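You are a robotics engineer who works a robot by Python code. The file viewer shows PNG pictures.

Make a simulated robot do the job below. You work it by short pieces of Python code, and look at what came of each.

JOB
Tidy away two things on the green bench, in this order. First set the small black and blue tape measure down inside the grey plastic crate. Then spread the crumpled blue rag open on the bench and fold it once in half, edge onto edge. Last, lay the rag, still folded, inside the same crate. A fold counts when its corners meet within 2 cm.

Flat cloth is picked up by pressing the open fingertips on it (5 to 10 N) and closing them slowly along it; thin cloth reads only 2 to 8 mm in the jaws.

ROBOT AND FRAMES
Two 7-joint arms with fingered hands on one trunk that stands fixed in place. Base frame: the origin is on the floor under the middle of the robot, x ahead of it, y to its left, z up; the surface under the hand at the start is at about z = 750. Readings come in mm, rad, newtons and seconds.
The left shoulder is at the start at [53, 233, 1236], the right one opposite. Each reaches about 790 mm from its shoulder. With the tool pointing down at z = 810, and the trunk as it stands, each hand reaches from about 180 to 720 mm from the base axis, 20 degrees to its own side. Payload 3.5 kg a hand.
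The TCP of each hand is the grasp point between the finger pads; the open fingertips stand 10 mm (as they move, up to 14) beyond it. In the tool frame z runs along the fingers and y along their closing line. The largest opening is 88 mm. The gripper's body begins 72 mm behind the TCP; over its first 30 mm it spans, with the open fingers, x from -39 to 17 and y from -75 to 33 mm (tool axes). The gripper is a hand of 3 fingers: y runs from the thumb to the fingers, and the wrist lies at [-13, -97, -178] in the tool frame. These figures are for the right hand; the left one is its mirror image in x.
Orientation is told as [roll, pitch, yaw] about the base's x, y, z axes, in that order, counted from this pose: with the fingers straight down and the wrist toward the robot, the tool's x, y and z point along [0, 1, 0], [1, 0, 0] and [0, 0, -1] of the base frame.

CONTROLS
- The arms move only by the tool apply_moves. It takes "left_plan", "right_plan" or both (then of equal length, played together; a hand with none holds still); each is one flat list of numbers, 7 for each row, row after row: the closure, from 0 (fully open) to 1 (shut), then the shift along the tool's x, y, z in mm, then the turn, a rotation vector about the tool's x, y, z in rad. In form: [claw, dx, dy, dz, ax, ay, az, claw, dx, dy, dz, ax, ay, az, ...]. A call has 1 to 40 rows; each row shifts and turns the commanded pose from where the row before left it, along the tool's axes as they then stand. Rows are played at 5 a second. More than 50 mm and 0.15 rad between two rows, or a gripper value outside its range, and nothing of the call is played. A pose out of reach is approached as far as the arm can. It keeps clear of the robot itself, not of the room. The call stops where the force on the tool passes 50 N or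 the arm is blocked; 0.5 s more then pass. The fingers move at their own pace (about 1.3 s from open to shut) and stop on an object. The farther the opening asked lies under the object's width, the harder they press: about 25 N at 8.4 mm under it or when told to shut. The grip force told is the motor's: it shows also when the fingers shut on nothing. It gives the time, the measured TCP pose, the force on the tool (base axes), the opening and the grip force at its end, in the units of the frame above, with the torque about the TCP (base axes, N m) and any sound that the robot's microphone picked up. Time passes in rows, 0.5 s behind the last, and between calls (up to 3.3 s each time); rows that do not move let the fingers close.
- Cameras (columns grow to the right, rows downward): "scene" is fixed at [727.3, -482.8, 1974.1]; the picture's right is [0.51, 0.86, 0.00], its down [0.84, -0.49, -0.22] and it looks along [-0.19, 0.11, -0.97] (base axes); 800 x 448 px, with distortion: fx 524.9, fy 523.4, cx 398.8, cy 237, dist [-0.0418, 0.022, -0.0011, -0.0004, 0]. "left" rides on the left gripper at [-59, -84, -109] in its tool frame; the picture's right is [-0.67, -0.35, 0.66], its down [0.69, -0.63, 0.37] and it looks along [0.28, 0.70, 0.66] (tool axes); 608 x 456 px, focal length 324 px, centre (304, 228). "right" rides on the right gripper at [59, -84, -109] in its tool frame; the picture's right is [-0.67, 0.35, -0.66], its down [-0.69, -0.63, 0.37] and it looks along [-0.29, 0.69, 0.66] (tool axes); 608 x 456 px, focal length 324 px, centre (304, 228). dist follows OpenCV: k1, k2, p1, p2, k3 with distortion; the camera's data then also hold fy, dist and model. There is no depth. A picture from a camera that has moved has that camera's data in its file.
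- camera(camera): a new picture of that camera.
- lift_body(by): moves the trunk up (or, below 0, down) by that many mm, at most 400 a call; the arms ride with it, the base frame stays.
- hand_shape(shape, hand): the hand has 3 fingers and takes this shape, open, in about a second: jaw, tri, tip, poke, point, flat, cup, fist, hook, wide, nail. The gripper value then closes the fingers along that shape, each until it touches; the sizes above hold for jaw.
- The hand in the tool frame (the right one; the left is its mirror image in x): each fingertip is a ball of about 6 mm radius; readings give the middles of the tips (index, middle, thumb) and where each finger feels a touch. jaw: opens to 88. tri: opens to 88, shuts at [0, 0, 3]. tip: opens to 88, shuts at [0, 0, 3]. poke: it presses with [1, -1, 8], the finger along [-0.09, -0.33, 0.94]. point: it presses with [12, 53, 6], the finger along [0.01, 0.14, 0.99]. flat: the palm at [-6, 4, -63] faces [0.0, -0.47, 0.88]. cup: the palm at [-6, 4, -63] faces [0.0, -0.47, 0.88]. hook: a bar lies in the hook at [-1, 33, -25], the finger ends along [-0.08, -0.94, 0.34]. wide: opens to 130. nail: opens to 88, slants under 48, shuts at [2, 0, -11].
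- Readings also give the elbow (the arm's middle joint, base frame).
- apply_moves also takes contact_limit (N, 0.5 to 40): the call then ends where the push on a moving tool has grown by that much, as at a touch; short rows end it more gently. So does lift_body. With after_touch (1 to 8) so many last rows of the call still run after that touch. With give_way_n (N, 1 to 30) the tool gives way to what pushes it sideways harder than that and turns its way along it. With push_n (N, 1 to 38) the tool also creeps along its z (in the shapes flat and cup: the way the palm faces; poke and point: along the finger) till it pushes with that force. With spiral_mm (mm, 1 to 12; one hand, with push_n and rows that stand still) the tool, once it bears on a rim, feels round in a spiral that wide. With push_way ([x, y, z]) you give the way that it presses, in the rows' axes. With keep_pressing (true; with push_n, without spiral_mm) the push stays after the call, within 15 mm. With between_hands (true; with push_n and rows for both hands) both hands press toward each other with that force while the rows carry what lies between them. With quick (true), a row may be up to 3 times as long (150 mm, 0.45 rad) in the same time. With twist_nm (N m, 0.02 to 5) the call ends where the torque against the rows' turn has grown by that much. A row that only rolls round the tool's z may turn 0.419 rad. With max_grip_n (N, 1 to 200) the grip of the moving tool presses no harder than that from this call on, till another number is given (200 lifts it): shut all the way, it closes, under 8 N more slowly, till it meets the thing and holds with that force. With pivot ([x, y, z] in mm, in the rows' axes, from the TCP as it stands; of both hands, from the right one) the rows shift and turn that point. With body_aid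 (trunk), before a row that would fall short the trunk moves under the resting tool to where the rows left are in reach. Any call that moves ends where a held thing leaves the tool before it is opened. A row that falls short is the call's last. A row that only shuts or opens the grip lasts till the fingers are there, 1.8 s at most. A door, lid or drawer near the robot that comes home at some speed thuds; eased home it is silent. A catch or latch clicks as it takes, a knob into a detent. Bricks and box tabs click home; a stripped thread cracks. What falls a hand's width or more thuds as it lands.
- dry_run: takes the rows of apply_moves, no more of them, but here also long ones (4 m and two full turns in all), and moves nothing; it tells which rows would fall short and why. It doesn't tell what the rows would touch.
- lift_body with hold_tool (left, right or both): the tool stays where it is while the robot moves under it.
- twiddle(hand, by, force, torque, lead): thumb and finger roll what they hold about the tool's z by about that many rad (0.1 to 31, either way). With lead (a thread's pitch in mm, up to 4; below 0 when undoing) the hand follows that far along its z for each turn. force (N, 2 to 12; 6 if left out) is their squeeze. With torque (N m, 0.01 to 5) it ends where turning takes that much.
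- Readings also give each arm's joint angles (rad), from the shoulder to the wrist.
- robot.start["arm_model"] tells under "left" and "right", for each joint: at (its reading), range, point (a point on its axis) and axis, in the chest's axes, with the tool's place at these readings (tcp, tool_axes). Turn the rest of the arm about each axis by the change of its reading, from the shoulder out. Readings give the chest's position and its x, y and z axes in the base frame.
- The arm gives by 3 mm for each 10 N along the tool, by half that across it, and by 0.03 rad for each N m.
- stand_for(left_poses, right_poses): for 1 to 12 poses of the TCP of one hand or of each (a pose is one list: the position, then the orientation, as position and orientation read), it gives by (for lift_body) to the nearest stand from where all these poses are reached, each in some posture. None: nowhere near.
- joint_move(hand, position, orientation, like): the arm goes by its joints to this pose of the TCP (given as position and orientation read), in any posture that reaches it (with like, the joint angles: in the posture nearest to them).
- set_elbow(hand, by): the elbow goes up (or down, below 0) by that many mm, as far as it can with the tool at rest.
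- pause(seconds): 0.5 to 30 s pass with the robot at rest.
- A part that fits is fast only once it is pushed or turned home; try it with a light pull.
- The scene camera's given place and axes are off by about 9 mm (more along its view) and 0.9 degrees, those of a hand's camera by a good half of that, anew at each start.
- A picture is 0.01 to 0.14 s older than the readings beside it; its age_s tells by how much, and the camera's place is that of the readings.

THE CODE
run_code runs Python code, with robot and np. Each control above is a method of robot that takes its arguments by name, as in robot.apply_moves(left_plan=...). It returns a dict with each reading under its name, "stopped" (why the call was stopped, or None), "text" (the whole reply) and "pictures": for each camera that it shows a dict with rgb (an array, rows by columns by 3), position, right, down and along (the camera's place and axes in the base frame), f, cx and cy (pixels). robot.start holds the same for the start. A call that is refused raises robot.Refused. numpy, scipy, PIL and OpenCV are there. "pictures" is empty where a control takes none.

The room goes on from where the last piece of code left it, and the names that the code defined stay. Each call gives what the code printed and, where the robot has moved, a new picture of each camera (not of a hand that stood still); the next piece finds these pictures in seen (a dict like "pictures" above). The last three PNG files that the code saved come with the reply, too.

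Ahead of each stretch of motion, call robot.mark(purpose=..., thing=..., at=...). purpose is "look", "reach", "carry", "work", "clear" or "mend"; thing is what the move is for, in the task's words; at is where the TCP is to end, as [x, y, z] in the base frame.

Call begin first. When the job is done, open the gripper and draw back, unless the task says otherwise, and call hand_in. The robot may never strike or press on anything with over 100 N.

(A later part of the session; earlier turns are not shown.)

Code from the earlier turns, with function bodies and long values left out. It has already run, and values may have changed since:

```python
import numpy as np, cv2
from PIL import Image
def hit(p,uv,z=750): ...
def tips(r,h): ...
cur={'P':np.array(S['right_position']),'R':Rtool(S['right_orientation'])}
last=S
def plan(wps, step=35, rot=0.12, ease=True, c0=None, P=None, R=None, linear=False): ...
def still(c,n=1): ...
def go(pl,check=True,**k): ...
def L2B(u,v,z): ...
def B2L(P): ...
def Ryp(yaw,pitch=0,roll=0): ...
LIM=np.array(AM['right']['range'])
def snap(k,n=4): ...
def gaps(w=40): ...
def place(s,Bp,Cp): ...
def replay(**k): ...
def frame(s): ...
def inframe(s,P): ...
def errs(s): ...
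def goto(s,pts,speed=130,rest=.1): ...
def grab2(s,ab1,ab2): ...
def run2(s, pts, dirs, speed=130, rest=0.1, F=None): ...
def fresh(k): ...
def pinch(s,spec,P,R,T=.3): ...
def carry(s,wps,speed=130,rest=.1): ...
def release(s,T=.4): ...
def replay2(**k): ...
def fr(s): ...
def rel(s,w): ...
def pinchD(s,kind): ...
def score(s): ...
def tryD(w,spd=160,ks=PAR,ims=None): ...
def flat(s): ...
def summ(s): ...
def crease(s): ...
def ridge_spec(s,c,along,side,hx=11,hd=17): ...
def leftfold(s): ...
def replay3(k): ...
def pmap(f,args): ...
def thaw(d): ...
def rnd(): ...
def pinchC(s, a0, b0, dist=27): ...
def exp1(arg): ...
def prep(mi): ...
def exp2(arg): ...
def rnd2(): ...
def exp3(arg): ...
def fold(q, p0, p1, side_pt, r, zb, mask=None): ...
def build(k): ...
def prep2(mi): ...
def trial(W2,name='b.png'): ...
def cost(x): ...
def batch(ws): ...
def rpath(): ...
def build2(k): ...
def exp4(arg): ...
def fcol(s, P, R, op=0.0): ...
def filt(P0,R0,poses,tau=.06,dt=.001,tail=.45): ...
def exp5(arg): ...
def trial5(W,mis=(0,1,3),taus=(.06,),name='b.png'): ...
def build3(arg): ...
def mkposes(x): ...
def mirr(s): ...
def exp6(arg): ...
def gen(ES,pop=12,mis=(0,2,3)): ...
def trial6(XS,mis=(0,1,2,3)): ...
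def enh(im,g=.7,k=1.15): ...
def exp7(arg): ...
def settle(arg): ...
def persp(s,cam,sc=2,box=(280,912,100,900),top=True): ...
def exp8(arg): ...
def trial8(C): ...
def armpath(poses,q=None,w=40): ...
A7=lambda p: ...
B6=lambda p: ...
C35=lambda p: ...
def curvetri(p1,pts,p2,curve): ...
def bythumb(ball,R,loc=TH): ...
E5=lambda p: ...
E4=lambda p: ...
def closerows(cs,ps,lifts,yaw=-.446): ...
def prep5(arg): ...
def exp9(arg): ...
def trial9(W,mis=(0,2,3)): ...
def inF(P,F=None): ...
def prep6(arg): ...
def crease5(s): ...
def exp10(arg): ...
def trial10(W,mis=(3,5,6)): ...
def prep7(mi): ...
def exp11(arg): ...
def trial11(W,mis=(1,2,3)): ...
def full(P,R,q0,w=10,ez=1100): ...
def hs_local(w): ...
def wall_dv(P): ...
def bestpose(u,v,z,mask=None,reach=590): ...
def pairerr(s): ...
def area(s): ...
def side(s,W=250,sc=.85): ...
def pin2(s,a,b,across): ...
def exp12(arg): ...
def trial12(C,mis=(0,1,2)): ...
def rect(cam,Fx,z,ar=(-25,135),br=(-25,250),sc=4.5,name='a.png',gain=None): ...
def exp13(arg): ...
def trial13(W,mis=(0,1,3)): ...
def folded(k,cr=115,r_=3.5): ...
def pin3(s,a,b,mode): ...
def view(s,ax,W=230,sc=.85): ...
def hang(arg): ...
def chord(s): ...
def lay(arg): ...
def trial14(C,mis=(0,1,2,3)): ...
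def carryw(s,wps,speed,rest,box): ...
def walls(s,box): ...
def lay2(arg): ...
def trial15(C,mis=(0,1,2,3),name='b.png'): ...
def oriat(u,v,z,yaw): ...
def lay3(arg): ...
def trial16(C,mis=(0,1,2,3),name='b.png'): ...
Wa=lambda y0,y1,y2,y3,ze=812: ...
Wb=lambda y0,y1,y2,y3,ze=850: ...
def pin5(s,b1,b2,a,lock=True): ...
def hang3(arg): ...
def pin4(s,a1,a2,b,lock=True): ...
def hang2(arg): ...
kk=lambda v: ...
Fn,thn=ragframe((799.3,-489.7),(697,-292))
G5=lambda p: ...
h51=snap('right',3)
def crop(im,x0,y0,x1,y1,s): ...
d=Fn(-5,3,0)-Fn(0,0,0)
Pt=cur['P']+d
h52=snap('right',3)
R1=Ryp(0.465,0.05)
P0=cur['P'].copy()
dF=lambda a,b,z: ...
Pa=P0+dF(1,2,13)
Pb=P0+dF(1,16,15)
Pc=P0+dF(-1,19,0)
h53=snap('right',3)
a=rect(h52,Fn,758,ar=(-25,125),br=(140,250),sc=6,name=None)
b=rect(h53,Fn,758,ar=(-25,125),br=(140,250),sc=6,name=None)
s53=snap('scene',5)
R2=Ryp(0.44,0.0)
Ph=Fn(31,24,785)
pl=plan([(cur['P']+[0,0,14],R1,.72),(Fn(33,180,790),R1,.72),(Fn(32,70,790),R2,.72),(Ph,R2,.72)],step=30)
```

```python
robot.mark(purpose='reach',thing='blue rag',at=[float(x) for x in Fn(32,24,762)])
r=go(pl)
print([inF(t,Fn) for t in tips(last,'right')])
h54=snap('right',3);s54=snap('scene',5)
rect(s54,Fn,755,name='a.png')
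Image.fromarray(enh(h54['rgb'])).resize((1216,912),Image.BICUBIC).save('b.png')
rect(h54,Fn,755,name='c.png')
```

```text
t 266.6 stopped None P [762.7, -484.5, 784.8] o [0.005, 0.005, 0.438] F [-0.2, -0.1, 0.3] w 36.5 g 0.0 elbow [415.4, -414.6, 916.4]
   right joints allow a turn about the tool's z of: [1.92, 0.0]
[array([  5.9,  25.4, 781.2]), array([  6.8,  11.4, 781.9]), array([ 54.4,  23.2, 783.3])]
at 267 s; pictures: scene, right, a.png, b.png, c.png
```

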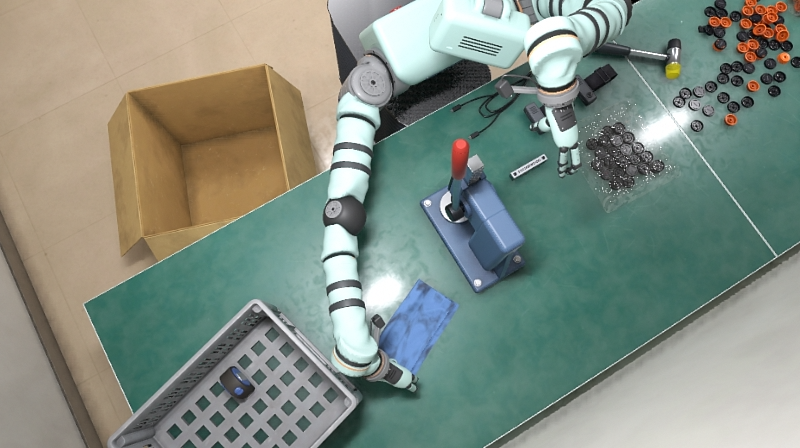

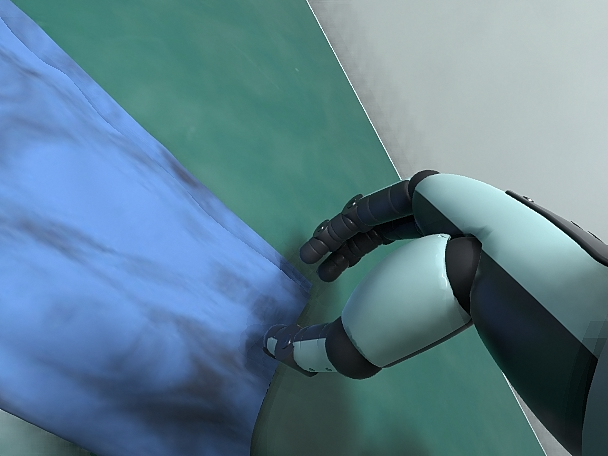

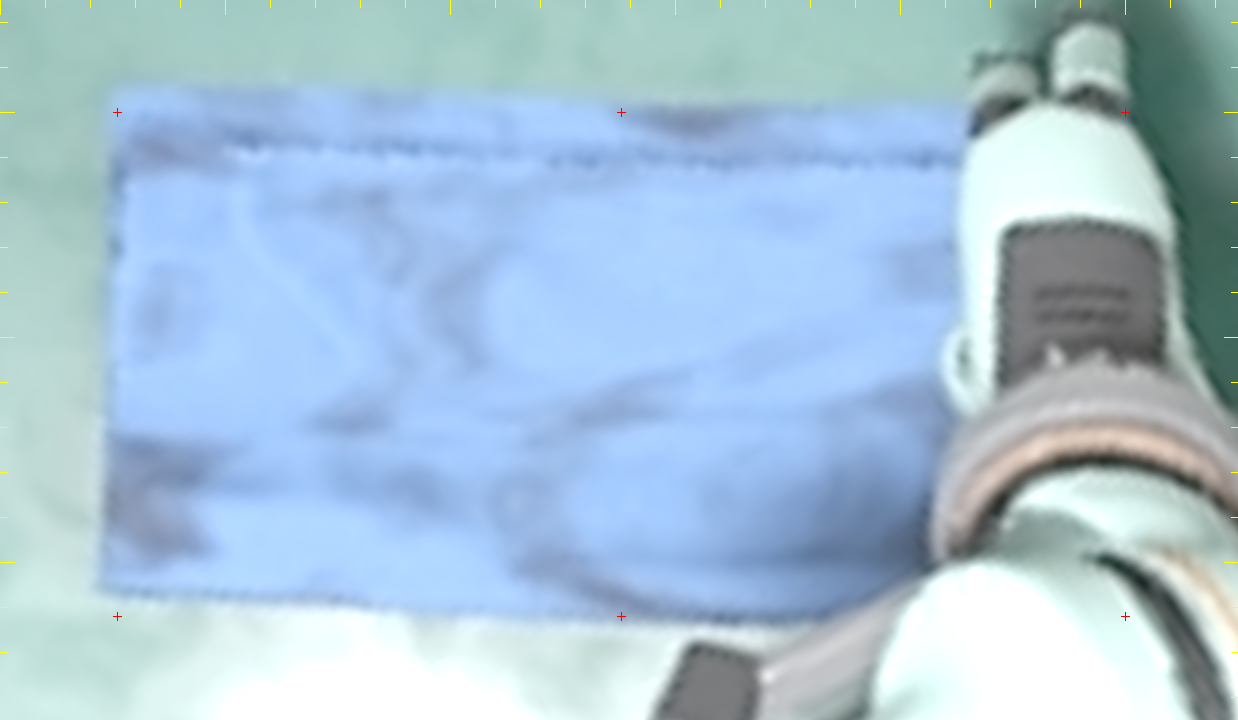

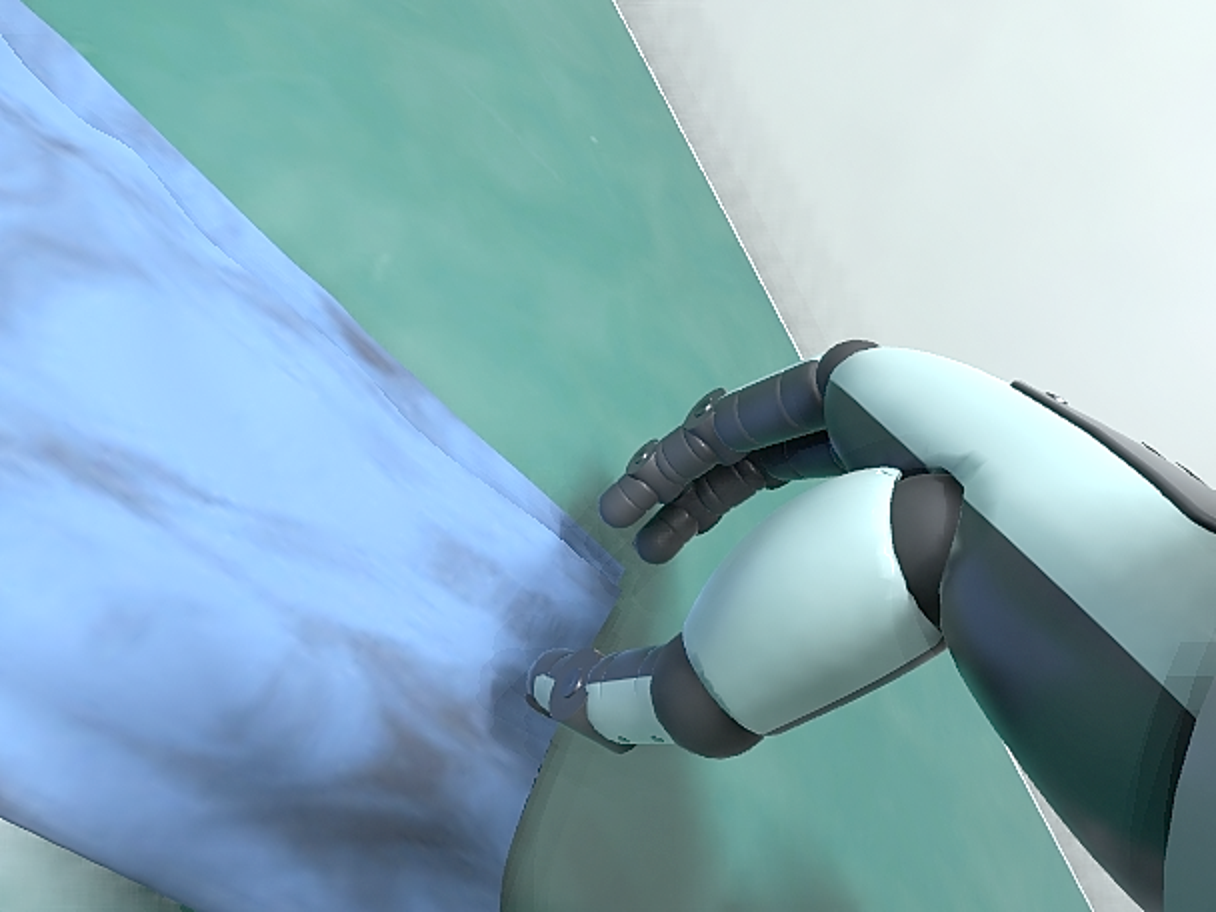

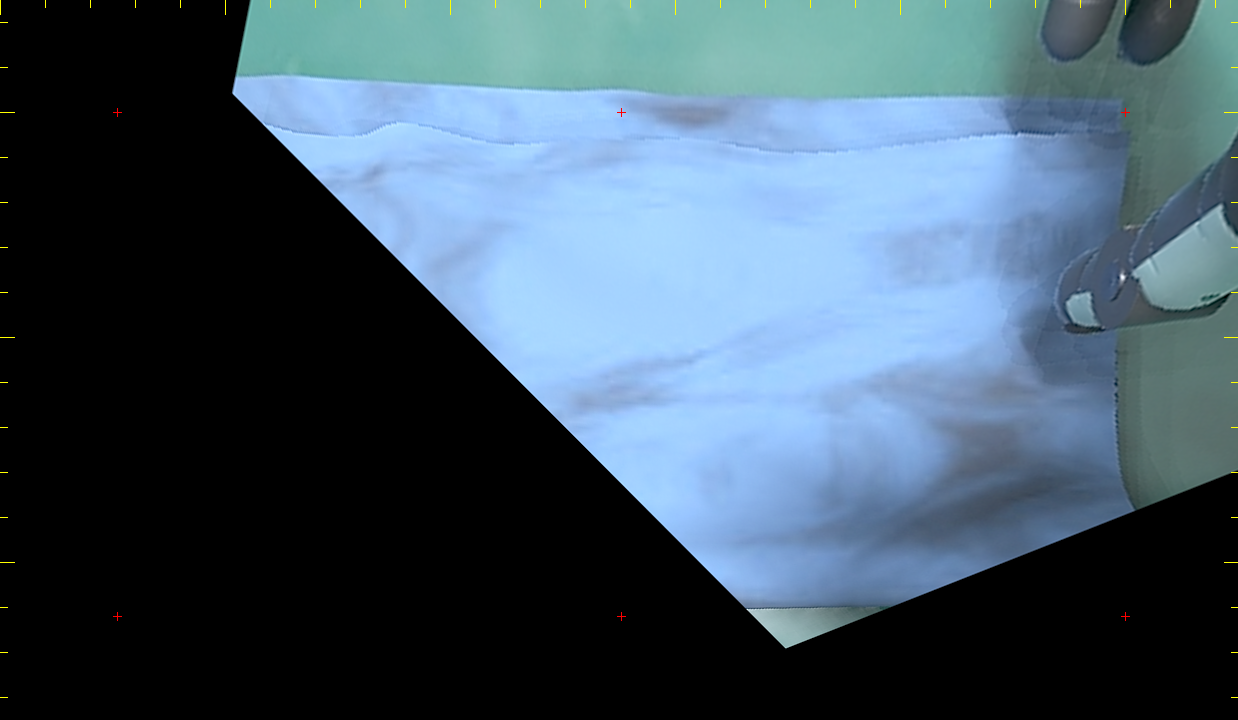

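```python
print(last['right_joint angles'])
print([ (j['range']) for j in robot.start['arm_model']['right']['joints']] if 'joints' in robot.start['arm_model']['right'] else robot.start['arm_model']['right'].keys())
rect(s54,Fn,756,ar=(-25,60),br=(160,250),sc=10,name='a.png',gain=2.0)
```

```text
[1.822, 1.164, -0.723, 0.454, 2.068, -1.583, -0.309]
dict_keys(['at', 'range', 'point', 'axis', 'slides', 'tcp', 'tool_axes'])
at 267 s; pictures: a.png
```

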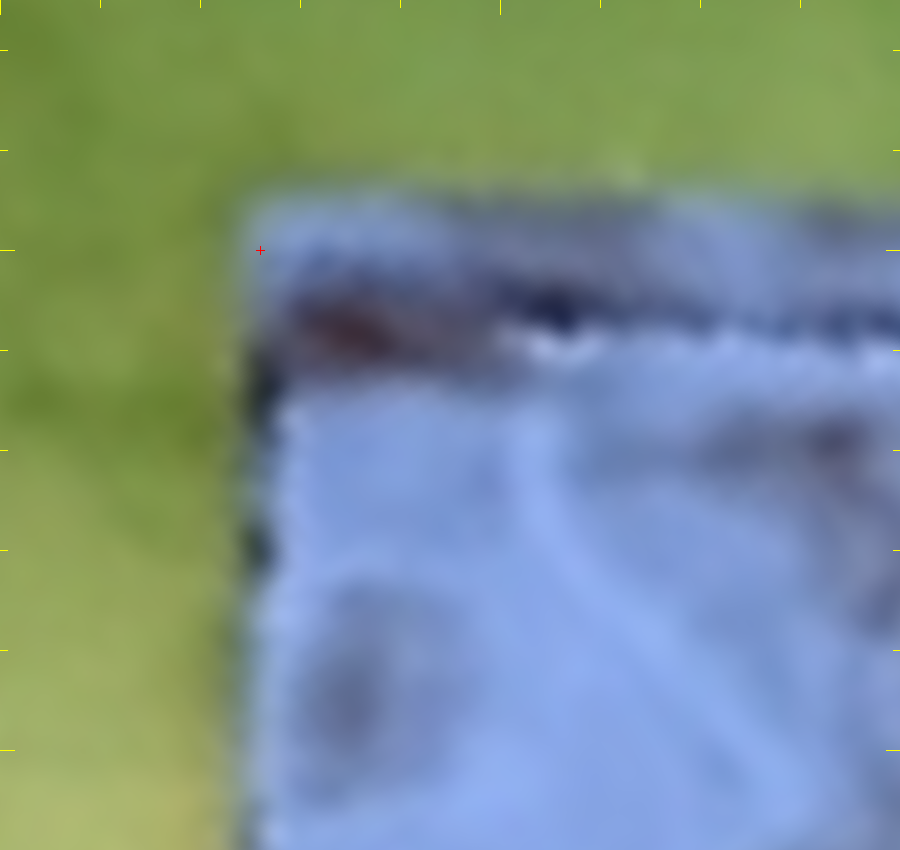

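```python
Pg=Fn(31,27,762);Rg=Ryp(0.44,0)
dd=Fn(55,112,762)-Pg;dd/=np.linalg.norm(dd)
print(Pg,dd,B2L(Pg))
for w in [(238,60,965,-.4),(225,60,965,-.4),(238,60,1000,-.4),(200,50,1060,-.4),(160,40,905,-.5),(85,35,830,-.9),(55,85,812,-1.3),(55,85,800,-1.5)]:
    print(w,L2B(*w[:3]).round(),np.round(oriat(*w),2))
sh=np.array([184,-233,891])
def wr(P,R): return np.linalg.norm(P+R@np.array([-13,-97,-178.])-sh)
for u in (80,120,160,200):
    print(u,[round(wr(L2B(u,-20,1135),Ryp(-.4,p))) for p in (0,-.2,-.4,-.6,-.8)],[round(wr(L2B(u,60,1135),Ryp(-.4,p))) for p in (0,-.2,-.4,-.6,-.8)])
for k,z in ((12,50),(85,150),(175,240),(175,330),(150,380)):
    P=Pg+dd*k+[0,0,z];print(P.round(),[round(wr(P,Ryp(.44,p))) for p in (0,-.2,-.4)],[round(wr(P,Ryp(0,p))) for p in (0,-.2,-.4)])
print(LIM)
```

```text
[ 759.4 -480.   762. ] [-0.7  0.7  0. ] [ 299.  -124.1  762. ]
(238, 60, 965, -0.4) [ 749. -674.  965.] [-0.5 -0.  21.3]
(225, 60, 965, -0.4) [ 737. -677.  965.] [-0.4 -0.1 15.7]
(238, 60, 1000, -0.4) [ 749. -674. 1000.] [-0.5 -0.2 16.2]
(200, 50, 1060, -0.4) [ 710. -674. 1060.] [-0.5 -0.1 15.5]
(160, 40, 905, -0.5) [ 669. -675.  905.] [-0.1 -0.  23.9]
(85, 35, 830, -0.9) [ 595. -690.  830.] [ 0.3  0.3 11.3]
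(55, 85, 812, -1.3) [ 580. -746.  812.] [ 0.1 -0.   4.2]
(55, 85, 800, -1.5) [ 580. -746.  800.] [ 0.1 -0.  12.2]
80 [641, 604, 567, 531, 498] [699, 663, 627, 593, 562]
120 [654, 616, 578, 542, 509] [710, 673, 637, 602, 571]
160 [668, 630, 591, 555, 522] [724, 686, 649, 614, 583]
200 [685, 646, 607, 570, 538] [740, 701, 664, 628, 597]
[ 751. -471.  812.] [574, 553, 536] [542, 510, 482]
[ 701. -418.  912.] [534, 508, 485] [505, 469, 435]
[ 640. -352. 1002.] [503, 473, 443] [479, 441, 402]
[ 640. -352. 1092.] [559, 529, 497] [538, 500, 461]
[ 657. -370. 1142.] [611, 580, 549] [590, 552, 513]
[[-1.2  3. ]
 [-0.4  2.6]
 [-2.6  2.6]
 [ 0.   2.5]
 [-2.9  2.9]
 [-2.9  2.9]
 [-3.   3. ]]
at 267 s; pictures: none, as the robot has not moved
```

```python
Pg=Fn(31,27,762);Rg=Ryp(0.44,0.0)
pl=plan([(Pg+[0,0,10],Rg,.72),(Pg+[0,0,-6],Rg,.72)],step=5,ease=False)
print(gaps(),armpath(plan.poses)[0][-1])
robot.mark(purpose='reach',thing='blue rag',at=[float(x) for x in Pg])
r=go(pl,contact_limit=3)
print([inF(t,Fn) for t in tips(last,'right')])
h55=snap('right',3)
Image.fromarray(enh(h55['rgb'])).resize((1216,912),Image.BICUBIC).save('b.png')
rect(h55,Fn,756,ar=(-25,110),br=(-25,110),sc=7,name='c.png')
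```

```text
[25, 27, 26, 24, 22, 21] (np.float64(0.0), 148, 20, [412, -431, 893])
t 268.5 stopped stopped in row 6 (right hand): the force on the tool changed by as much as was asked; the commanded pose now lies on the row's line, as far along as the tool got P [758.2, -479.3, 760.8] o [-0.003, 0.002, 0.438] F [-0.4, 0.4, 2.2] w 36.6 g 0.1 elbow [404.6, -436.9, 896.1]
   right joints allow a turn about the tool's z of: [1.92, 0.0]
   stopped in row 6 (right hand): the force on the tool changed by as much as was asked; the commanded pose now lies on the row's line, as far along as the tool got
[array([  7.5,  32.1, 757.2]), array([  8.4,  18.1, 758.1]), array([ 56. ,  29.9, 759.2])]
at 268 s; pictures: scene, right, b.png, c.png
```

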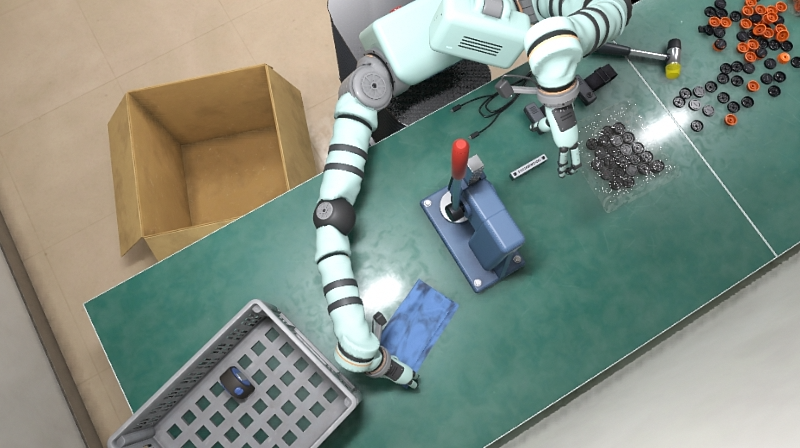

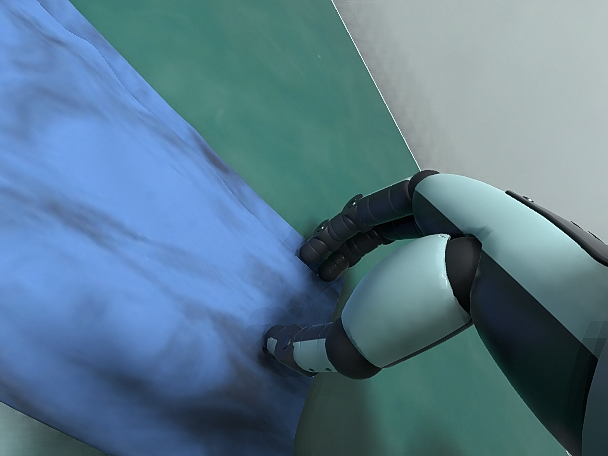

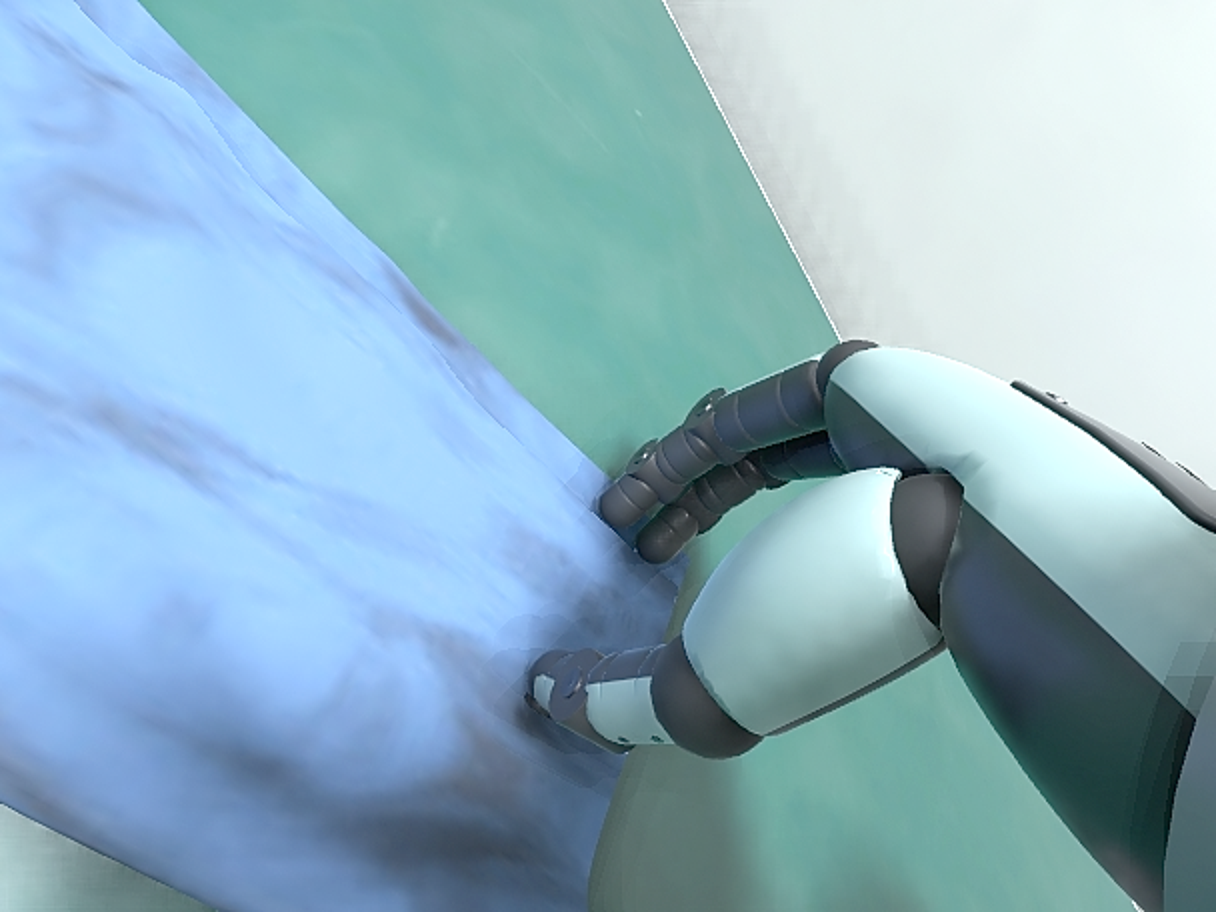

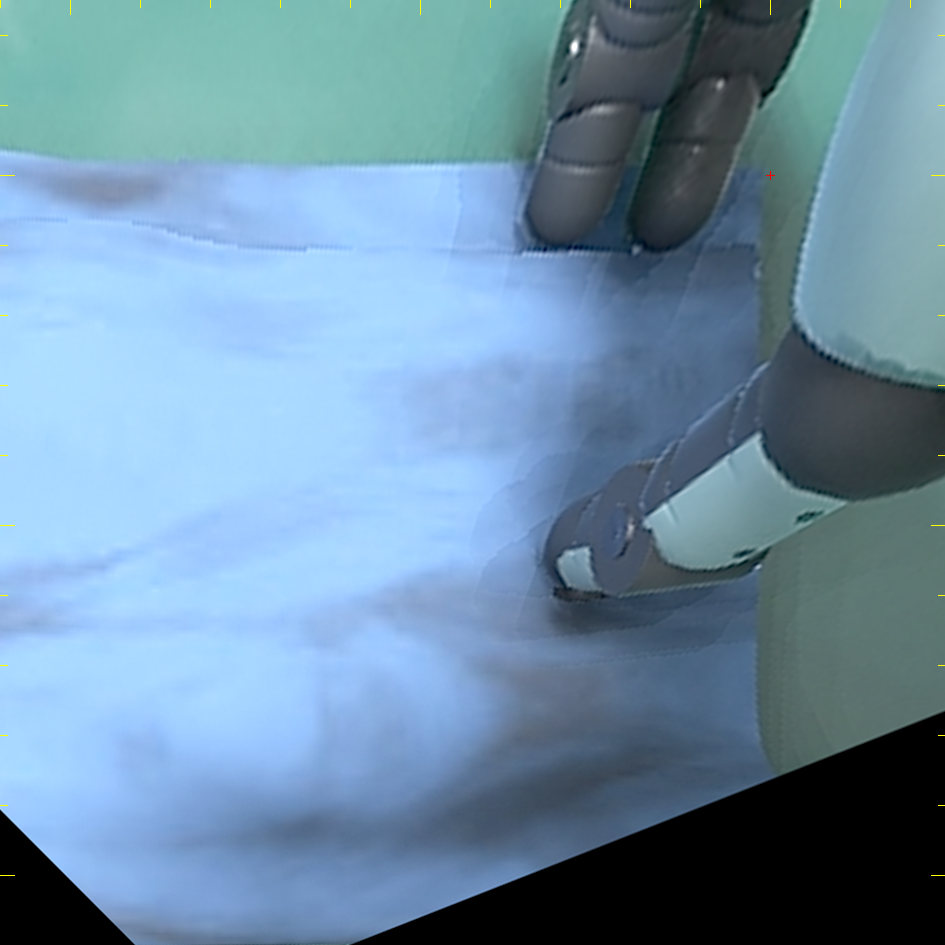

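```python
robot.mark(purpose='reach',thing='blue rag',at=[float(x) for x in cur['P']])
pl=still(.72,4)
for c in np.arange(.75,1.001,.03): pl+=still(float(min(c,1)))
pl+=still(1.0,3)
r=go(pl,check=False,push_n=6.5,max_grip_n=14)
print([inF(t,Fn) for t in tips(last,'right')], last['right_fingertips'])
h56=snap('right',3);s56=snap('scene',4)
Image.fromarray(crop(h56['rgb'],180,170,420,400,5)).save('b.png')
rect(s56,Fn,755,name='a.png')
```

```text
t 273.8 stopped None P [759.1, -478.7, 760.5] o [-0.002, -0.004, 0.44] F [-0.5, 1.9, 6.6] w 8.3 g 13.8 elbow [402.8, -435.2, 895.5]
   right joints allow a turn about the tool's z of: [1.92, 0.0]
[array([ 23. ,  32.1, 757.9]), array([ 22. ,  18.4, 759.1]), array([ 34.5,  28.5, 759.7])] [[4.1, 7.5, 2.6], [-9.5, 9.0, 1.5], [0.1, -3.9, 0.8]]
at 274 s; pictures: scene, right, b.png, a.png
```

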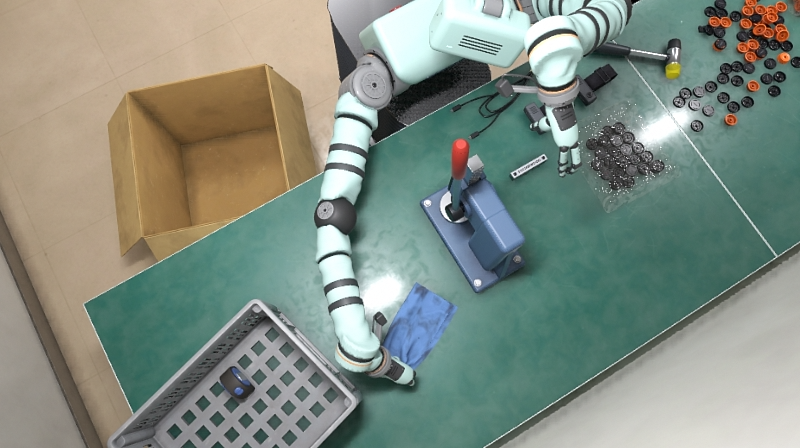

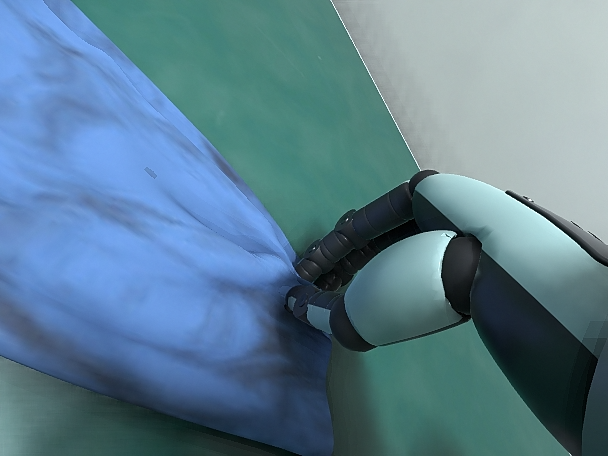

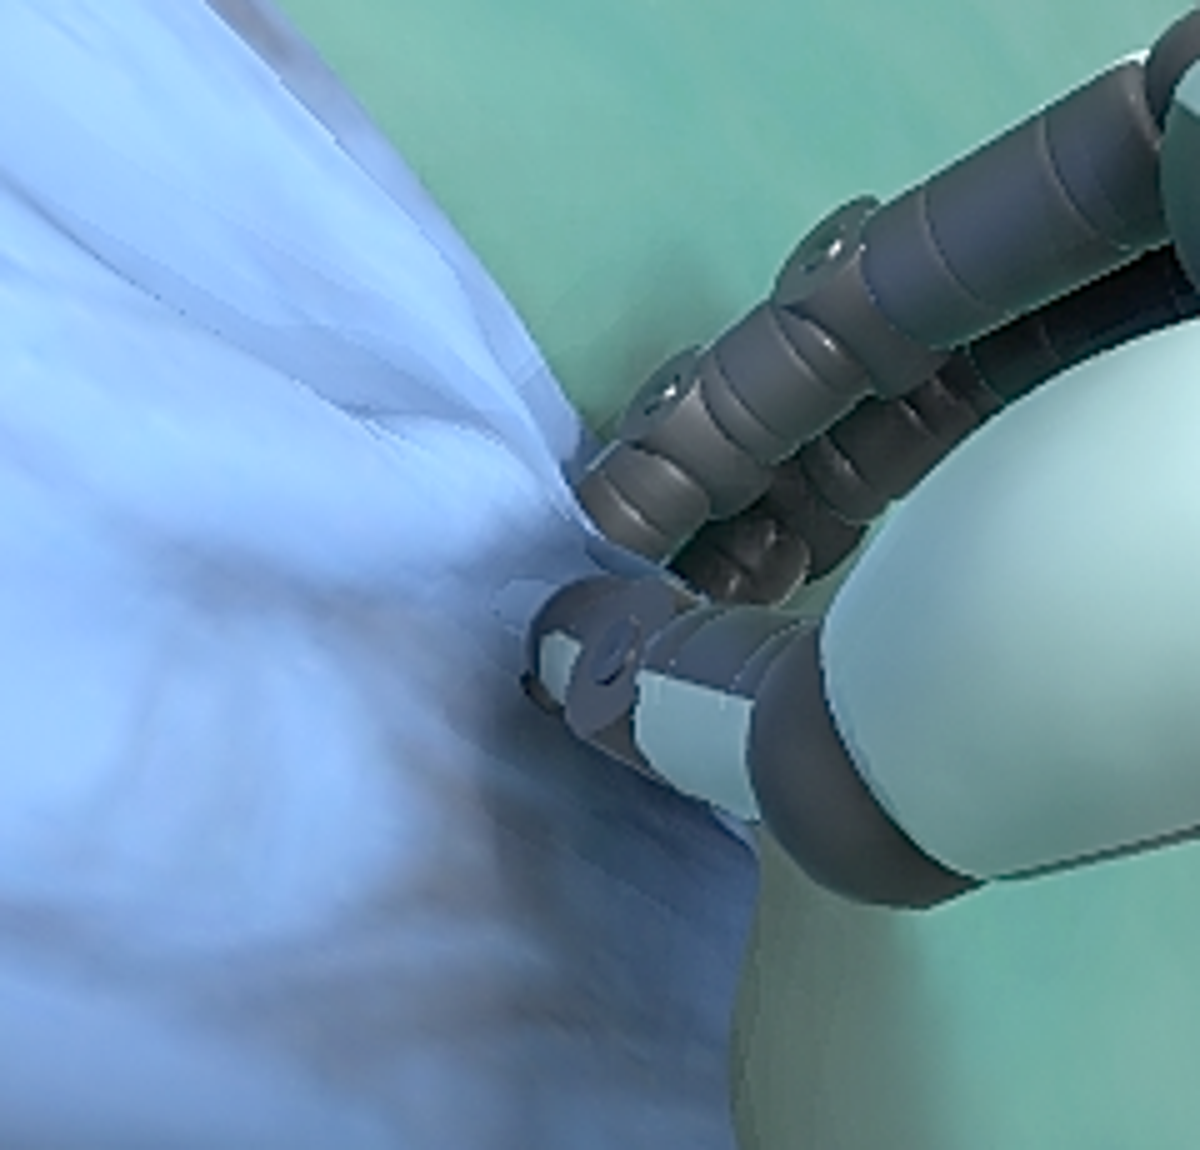

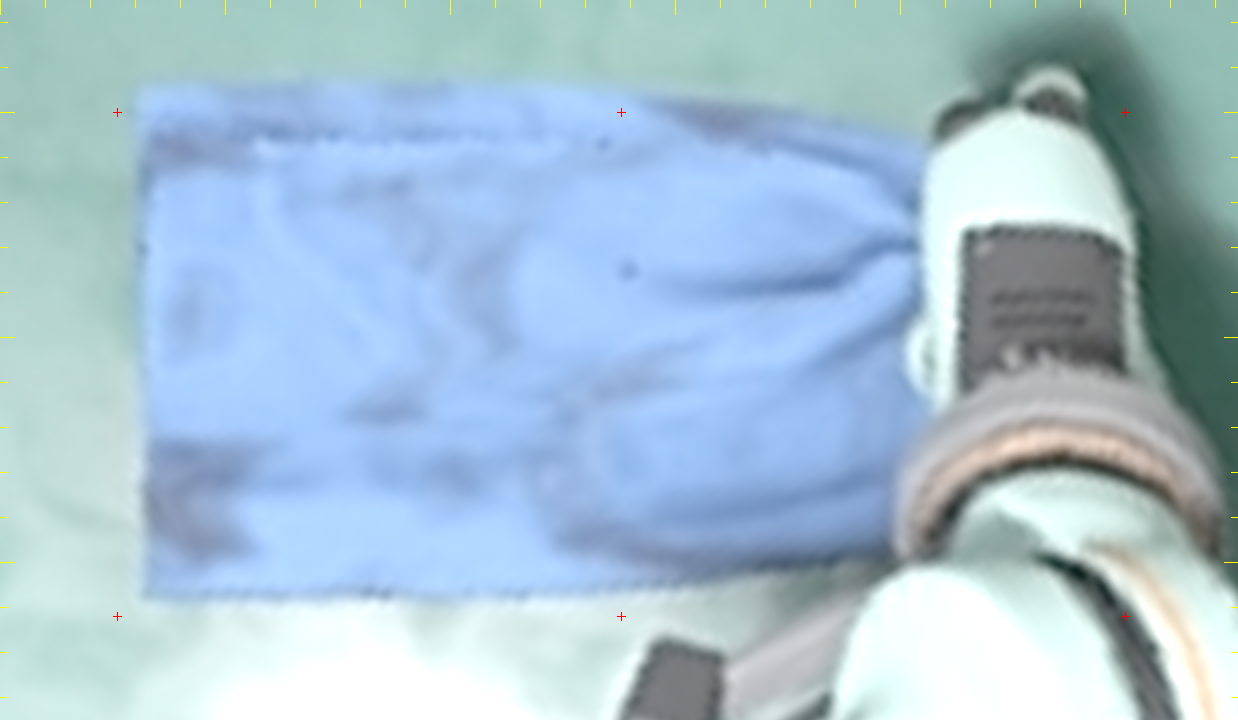

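```python
Pg=cur['P'].copy();Rg=Ryp(.44,0)
dd=Fn(50,112,762)-Fn(30,28,762);dd/=np.linalg.norm(dd)
robot.mark(purpose='carry',thing='blue rag',at=[float(x) for x in L2B(55,85,805)])
pl=plan([(Pg+[0,0,14],Rg,1),(Pg+dd*12+[0,0,50],Rg,1)],step=10)
print(gaps())
r=go(pl)
print([inF(t,Fn) for t in tips(last,'right')], last['right_fingertips'])
h57=snap('right',3);s57=snap('scene',4)
Image.fromarray(enh(h57['rgb'])).resize((1216,912),Image.BICUBIC).save('b.png')
rect(s57,Fn,755,name='a.png')
```

```text
[24, 28, 29, 32, 36, 40, 42]
t 276.1 stopped None P [750.5, -469.8, 806.7] o [0.0, -0.002, 0.44] F [0.0, -1.0, -0.4] w 5.7 g 13.7 elbow [398.2, -442.1, 911.3]
   right joints allow a turn about the tool's z of: [2.094, -0.175]
[array([ 26.2,  44.6, 803.7]), array([ 26. ,  30.3, 804.3]), array([ 38.3,  41.2, 805.3])] [[4.8, 7.8, 3.0], [-9.5, 8.6, 2.4], [0.9, -4.1, 1.4]]
at 276 s; pictures: scene, right, b.png, a.png
```

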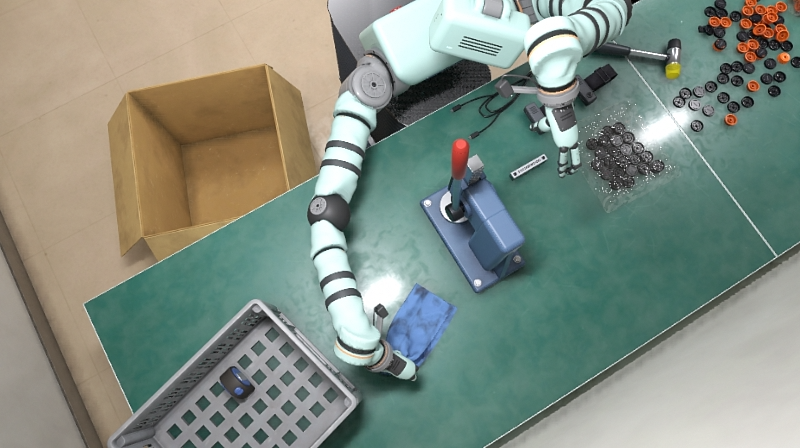

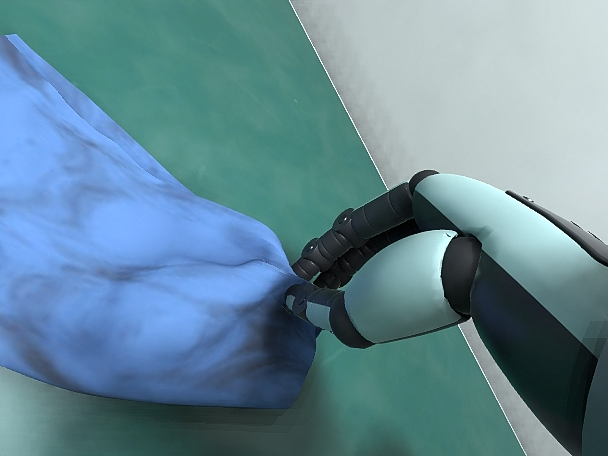

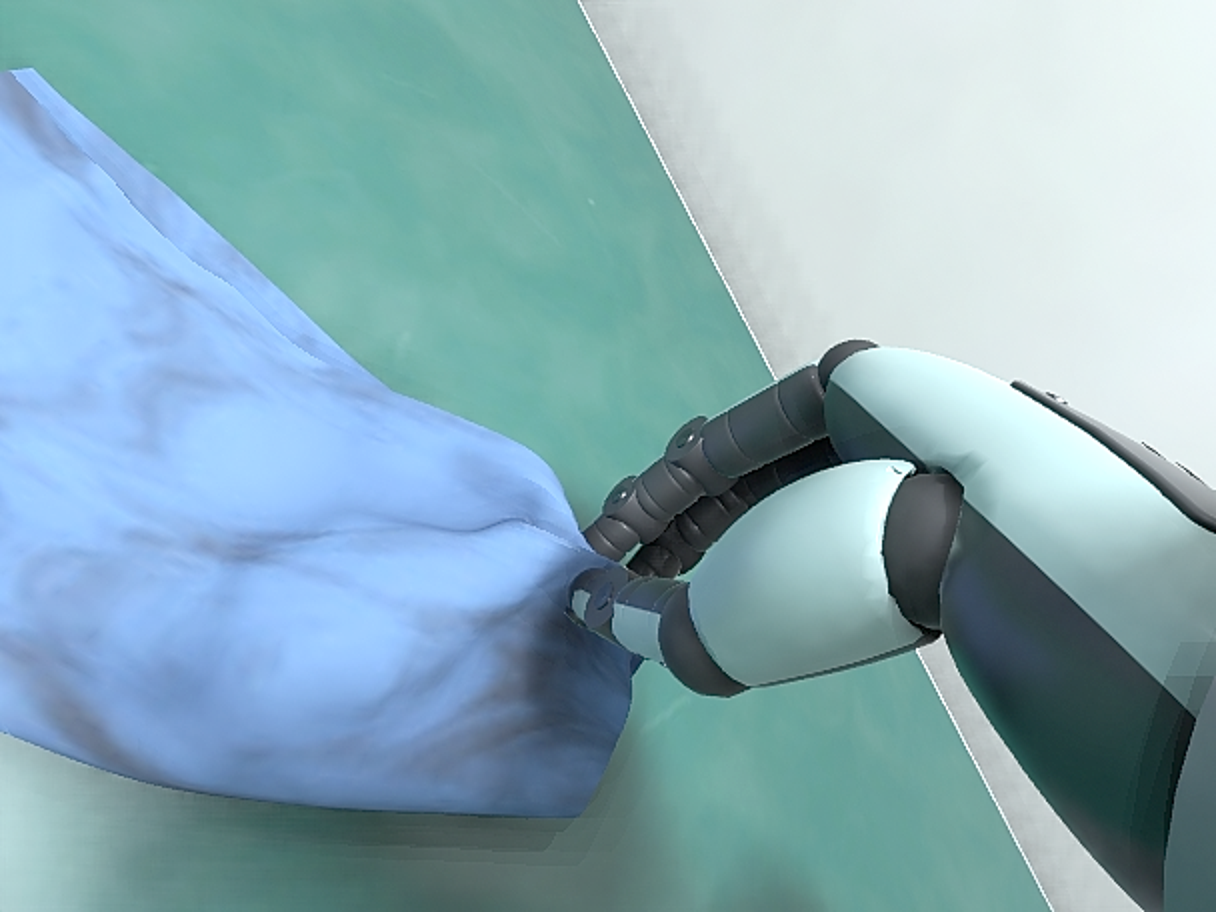

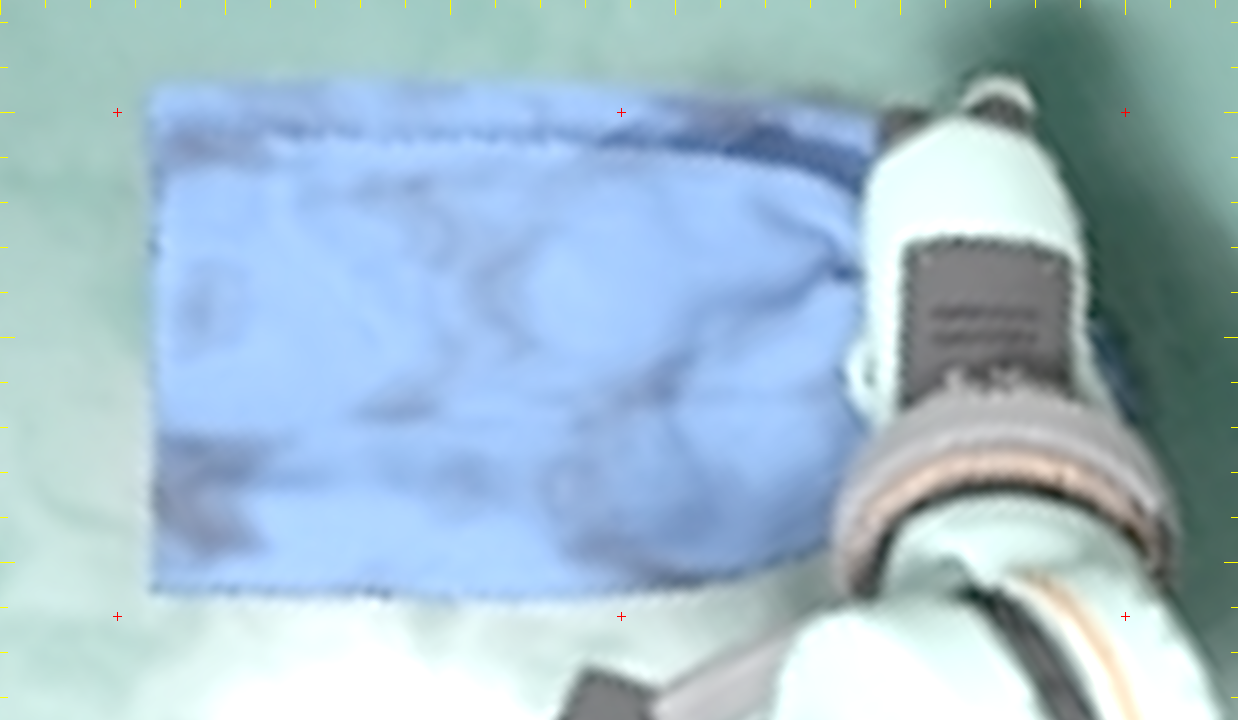

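```python
print(last['time'],cur['P'])
s58=snap('scene',8);h58=snap('right',4)
rect(s58,Fn,755,ar=(-30,130),br=(-40,130),sc=6.5,name='a.png')
Image.fromarray(crop(h58['rgb'],200,200,400,420,5)).save('b.png')
for z in (752,770,790): print(z,inF(hit(h58,(319,331),z),Fn),inF(hit(h58,(290,408),z),Fn),inF(hit(h58,(195,196),z),Fn))
```

```text
276.1 [ 750.5 -469.8  806.7]
752 [  6.6 -16.1 752. ] [ 58.6 -14.  752. ] [ -9.6 103.3 752. ]
770 [ 18.6  -2.8 770. ] [ 64.9  -0.9 770. ] [  4.1 103.5 770. ]
790 [ 31.9  12.  790. ] [ 71.9  13.6 790. ] [ 19.4 103.8 790. ]
at 276 s; pictures: a.png, b.png
```

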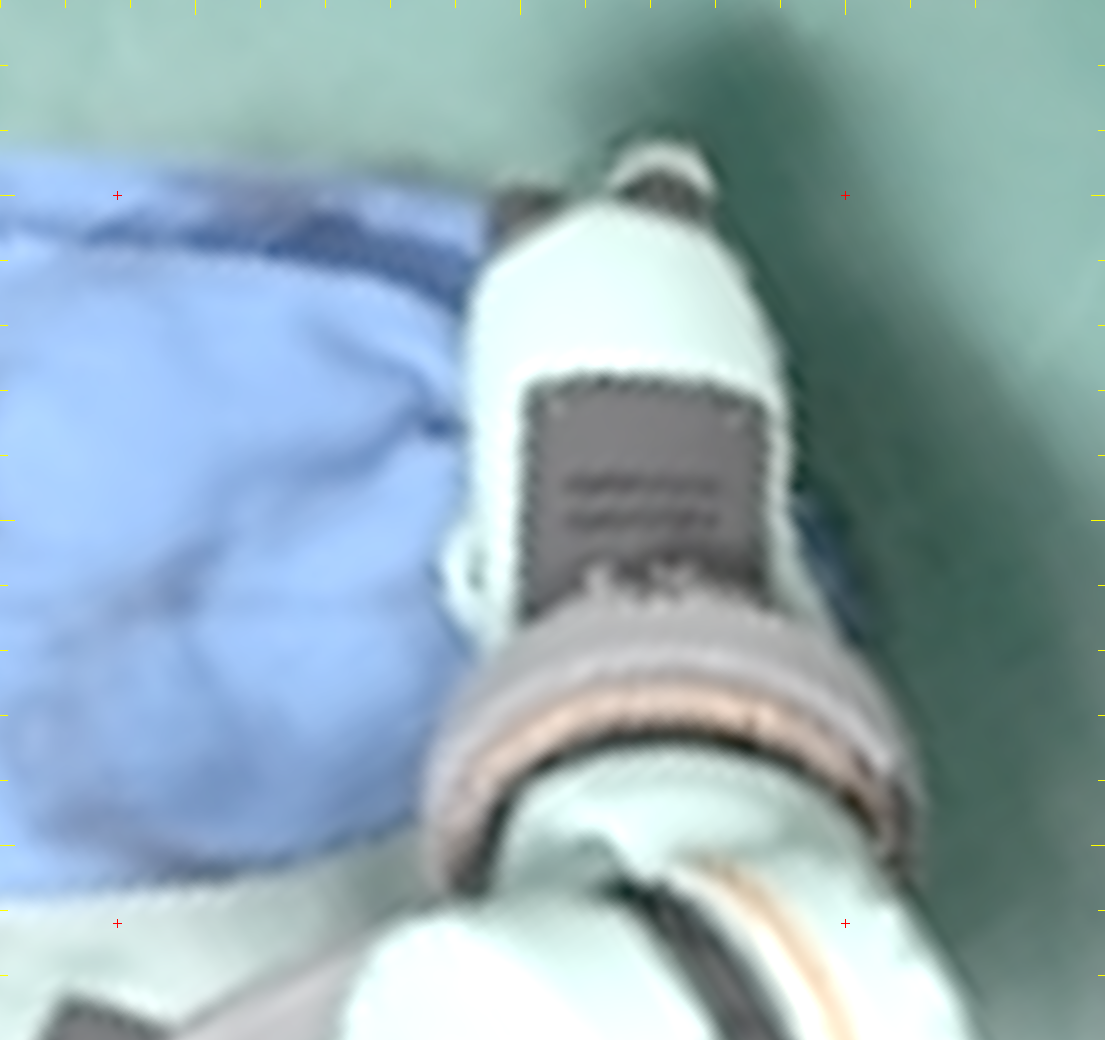

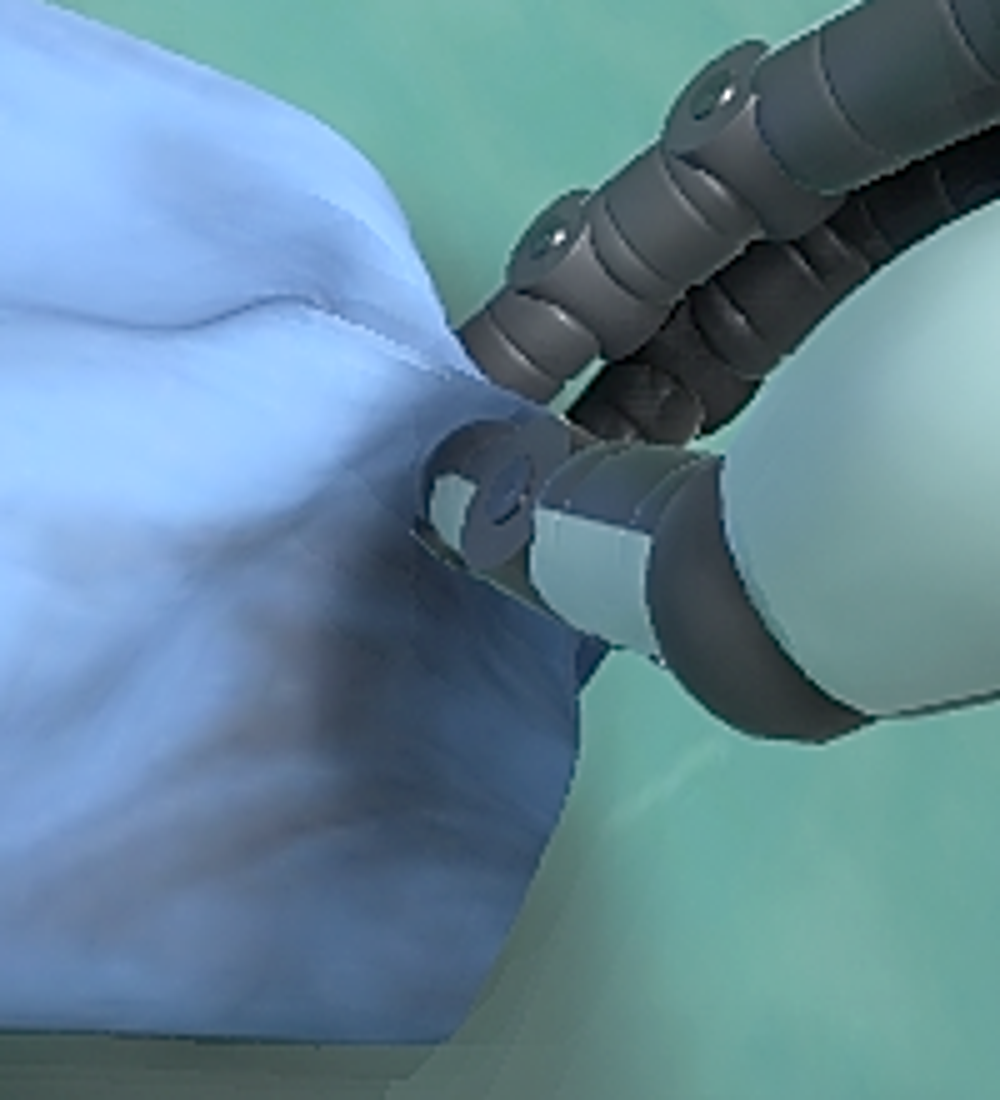

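```python
robot.mark(purpose='carry',thing='blue rag',at=[float(x) for x in L2B(55,85,805)])
P_l1=cur['P'].copy()
pl=plan([(Pg+dd*34+[0,0,78],Rg,1)],step=12)
r=go(pl)
print([inF(t,Fn) for t in tips(last,'right')], last['right_fingertips'])
h59=snap('right',3);s59=snap('scene',6)
Image.fromarray(enh(h59['rgb'])).resize((1216,912),Image.BICUBIC).save('b.png')
rect(s59,Fn,755,name='a.png')
```

```text
t 277.4 stopped None P [736.8, -453.7, 839.0] o [0.006, 0.004, 0.438] F [-0.8, -0.1, 0.3] w 5.7 g 13.8 elbow [385.1, -455.0, 924.7]
   right joints allow a turn about the tool's z of: [2.094, -0.175]
[array([ 31. ,  65.2, 836. ]), array([ 30.8,  50.9, 836.5]), array([ 43. ,  61.8, 837.6])] [[4.8, 7.8, 3.0], [-9.5, 8.6, 2.4], [0.9, -4.1, 1.4]]
at 277 s; pictures: scene, right, b.png, a.png
```

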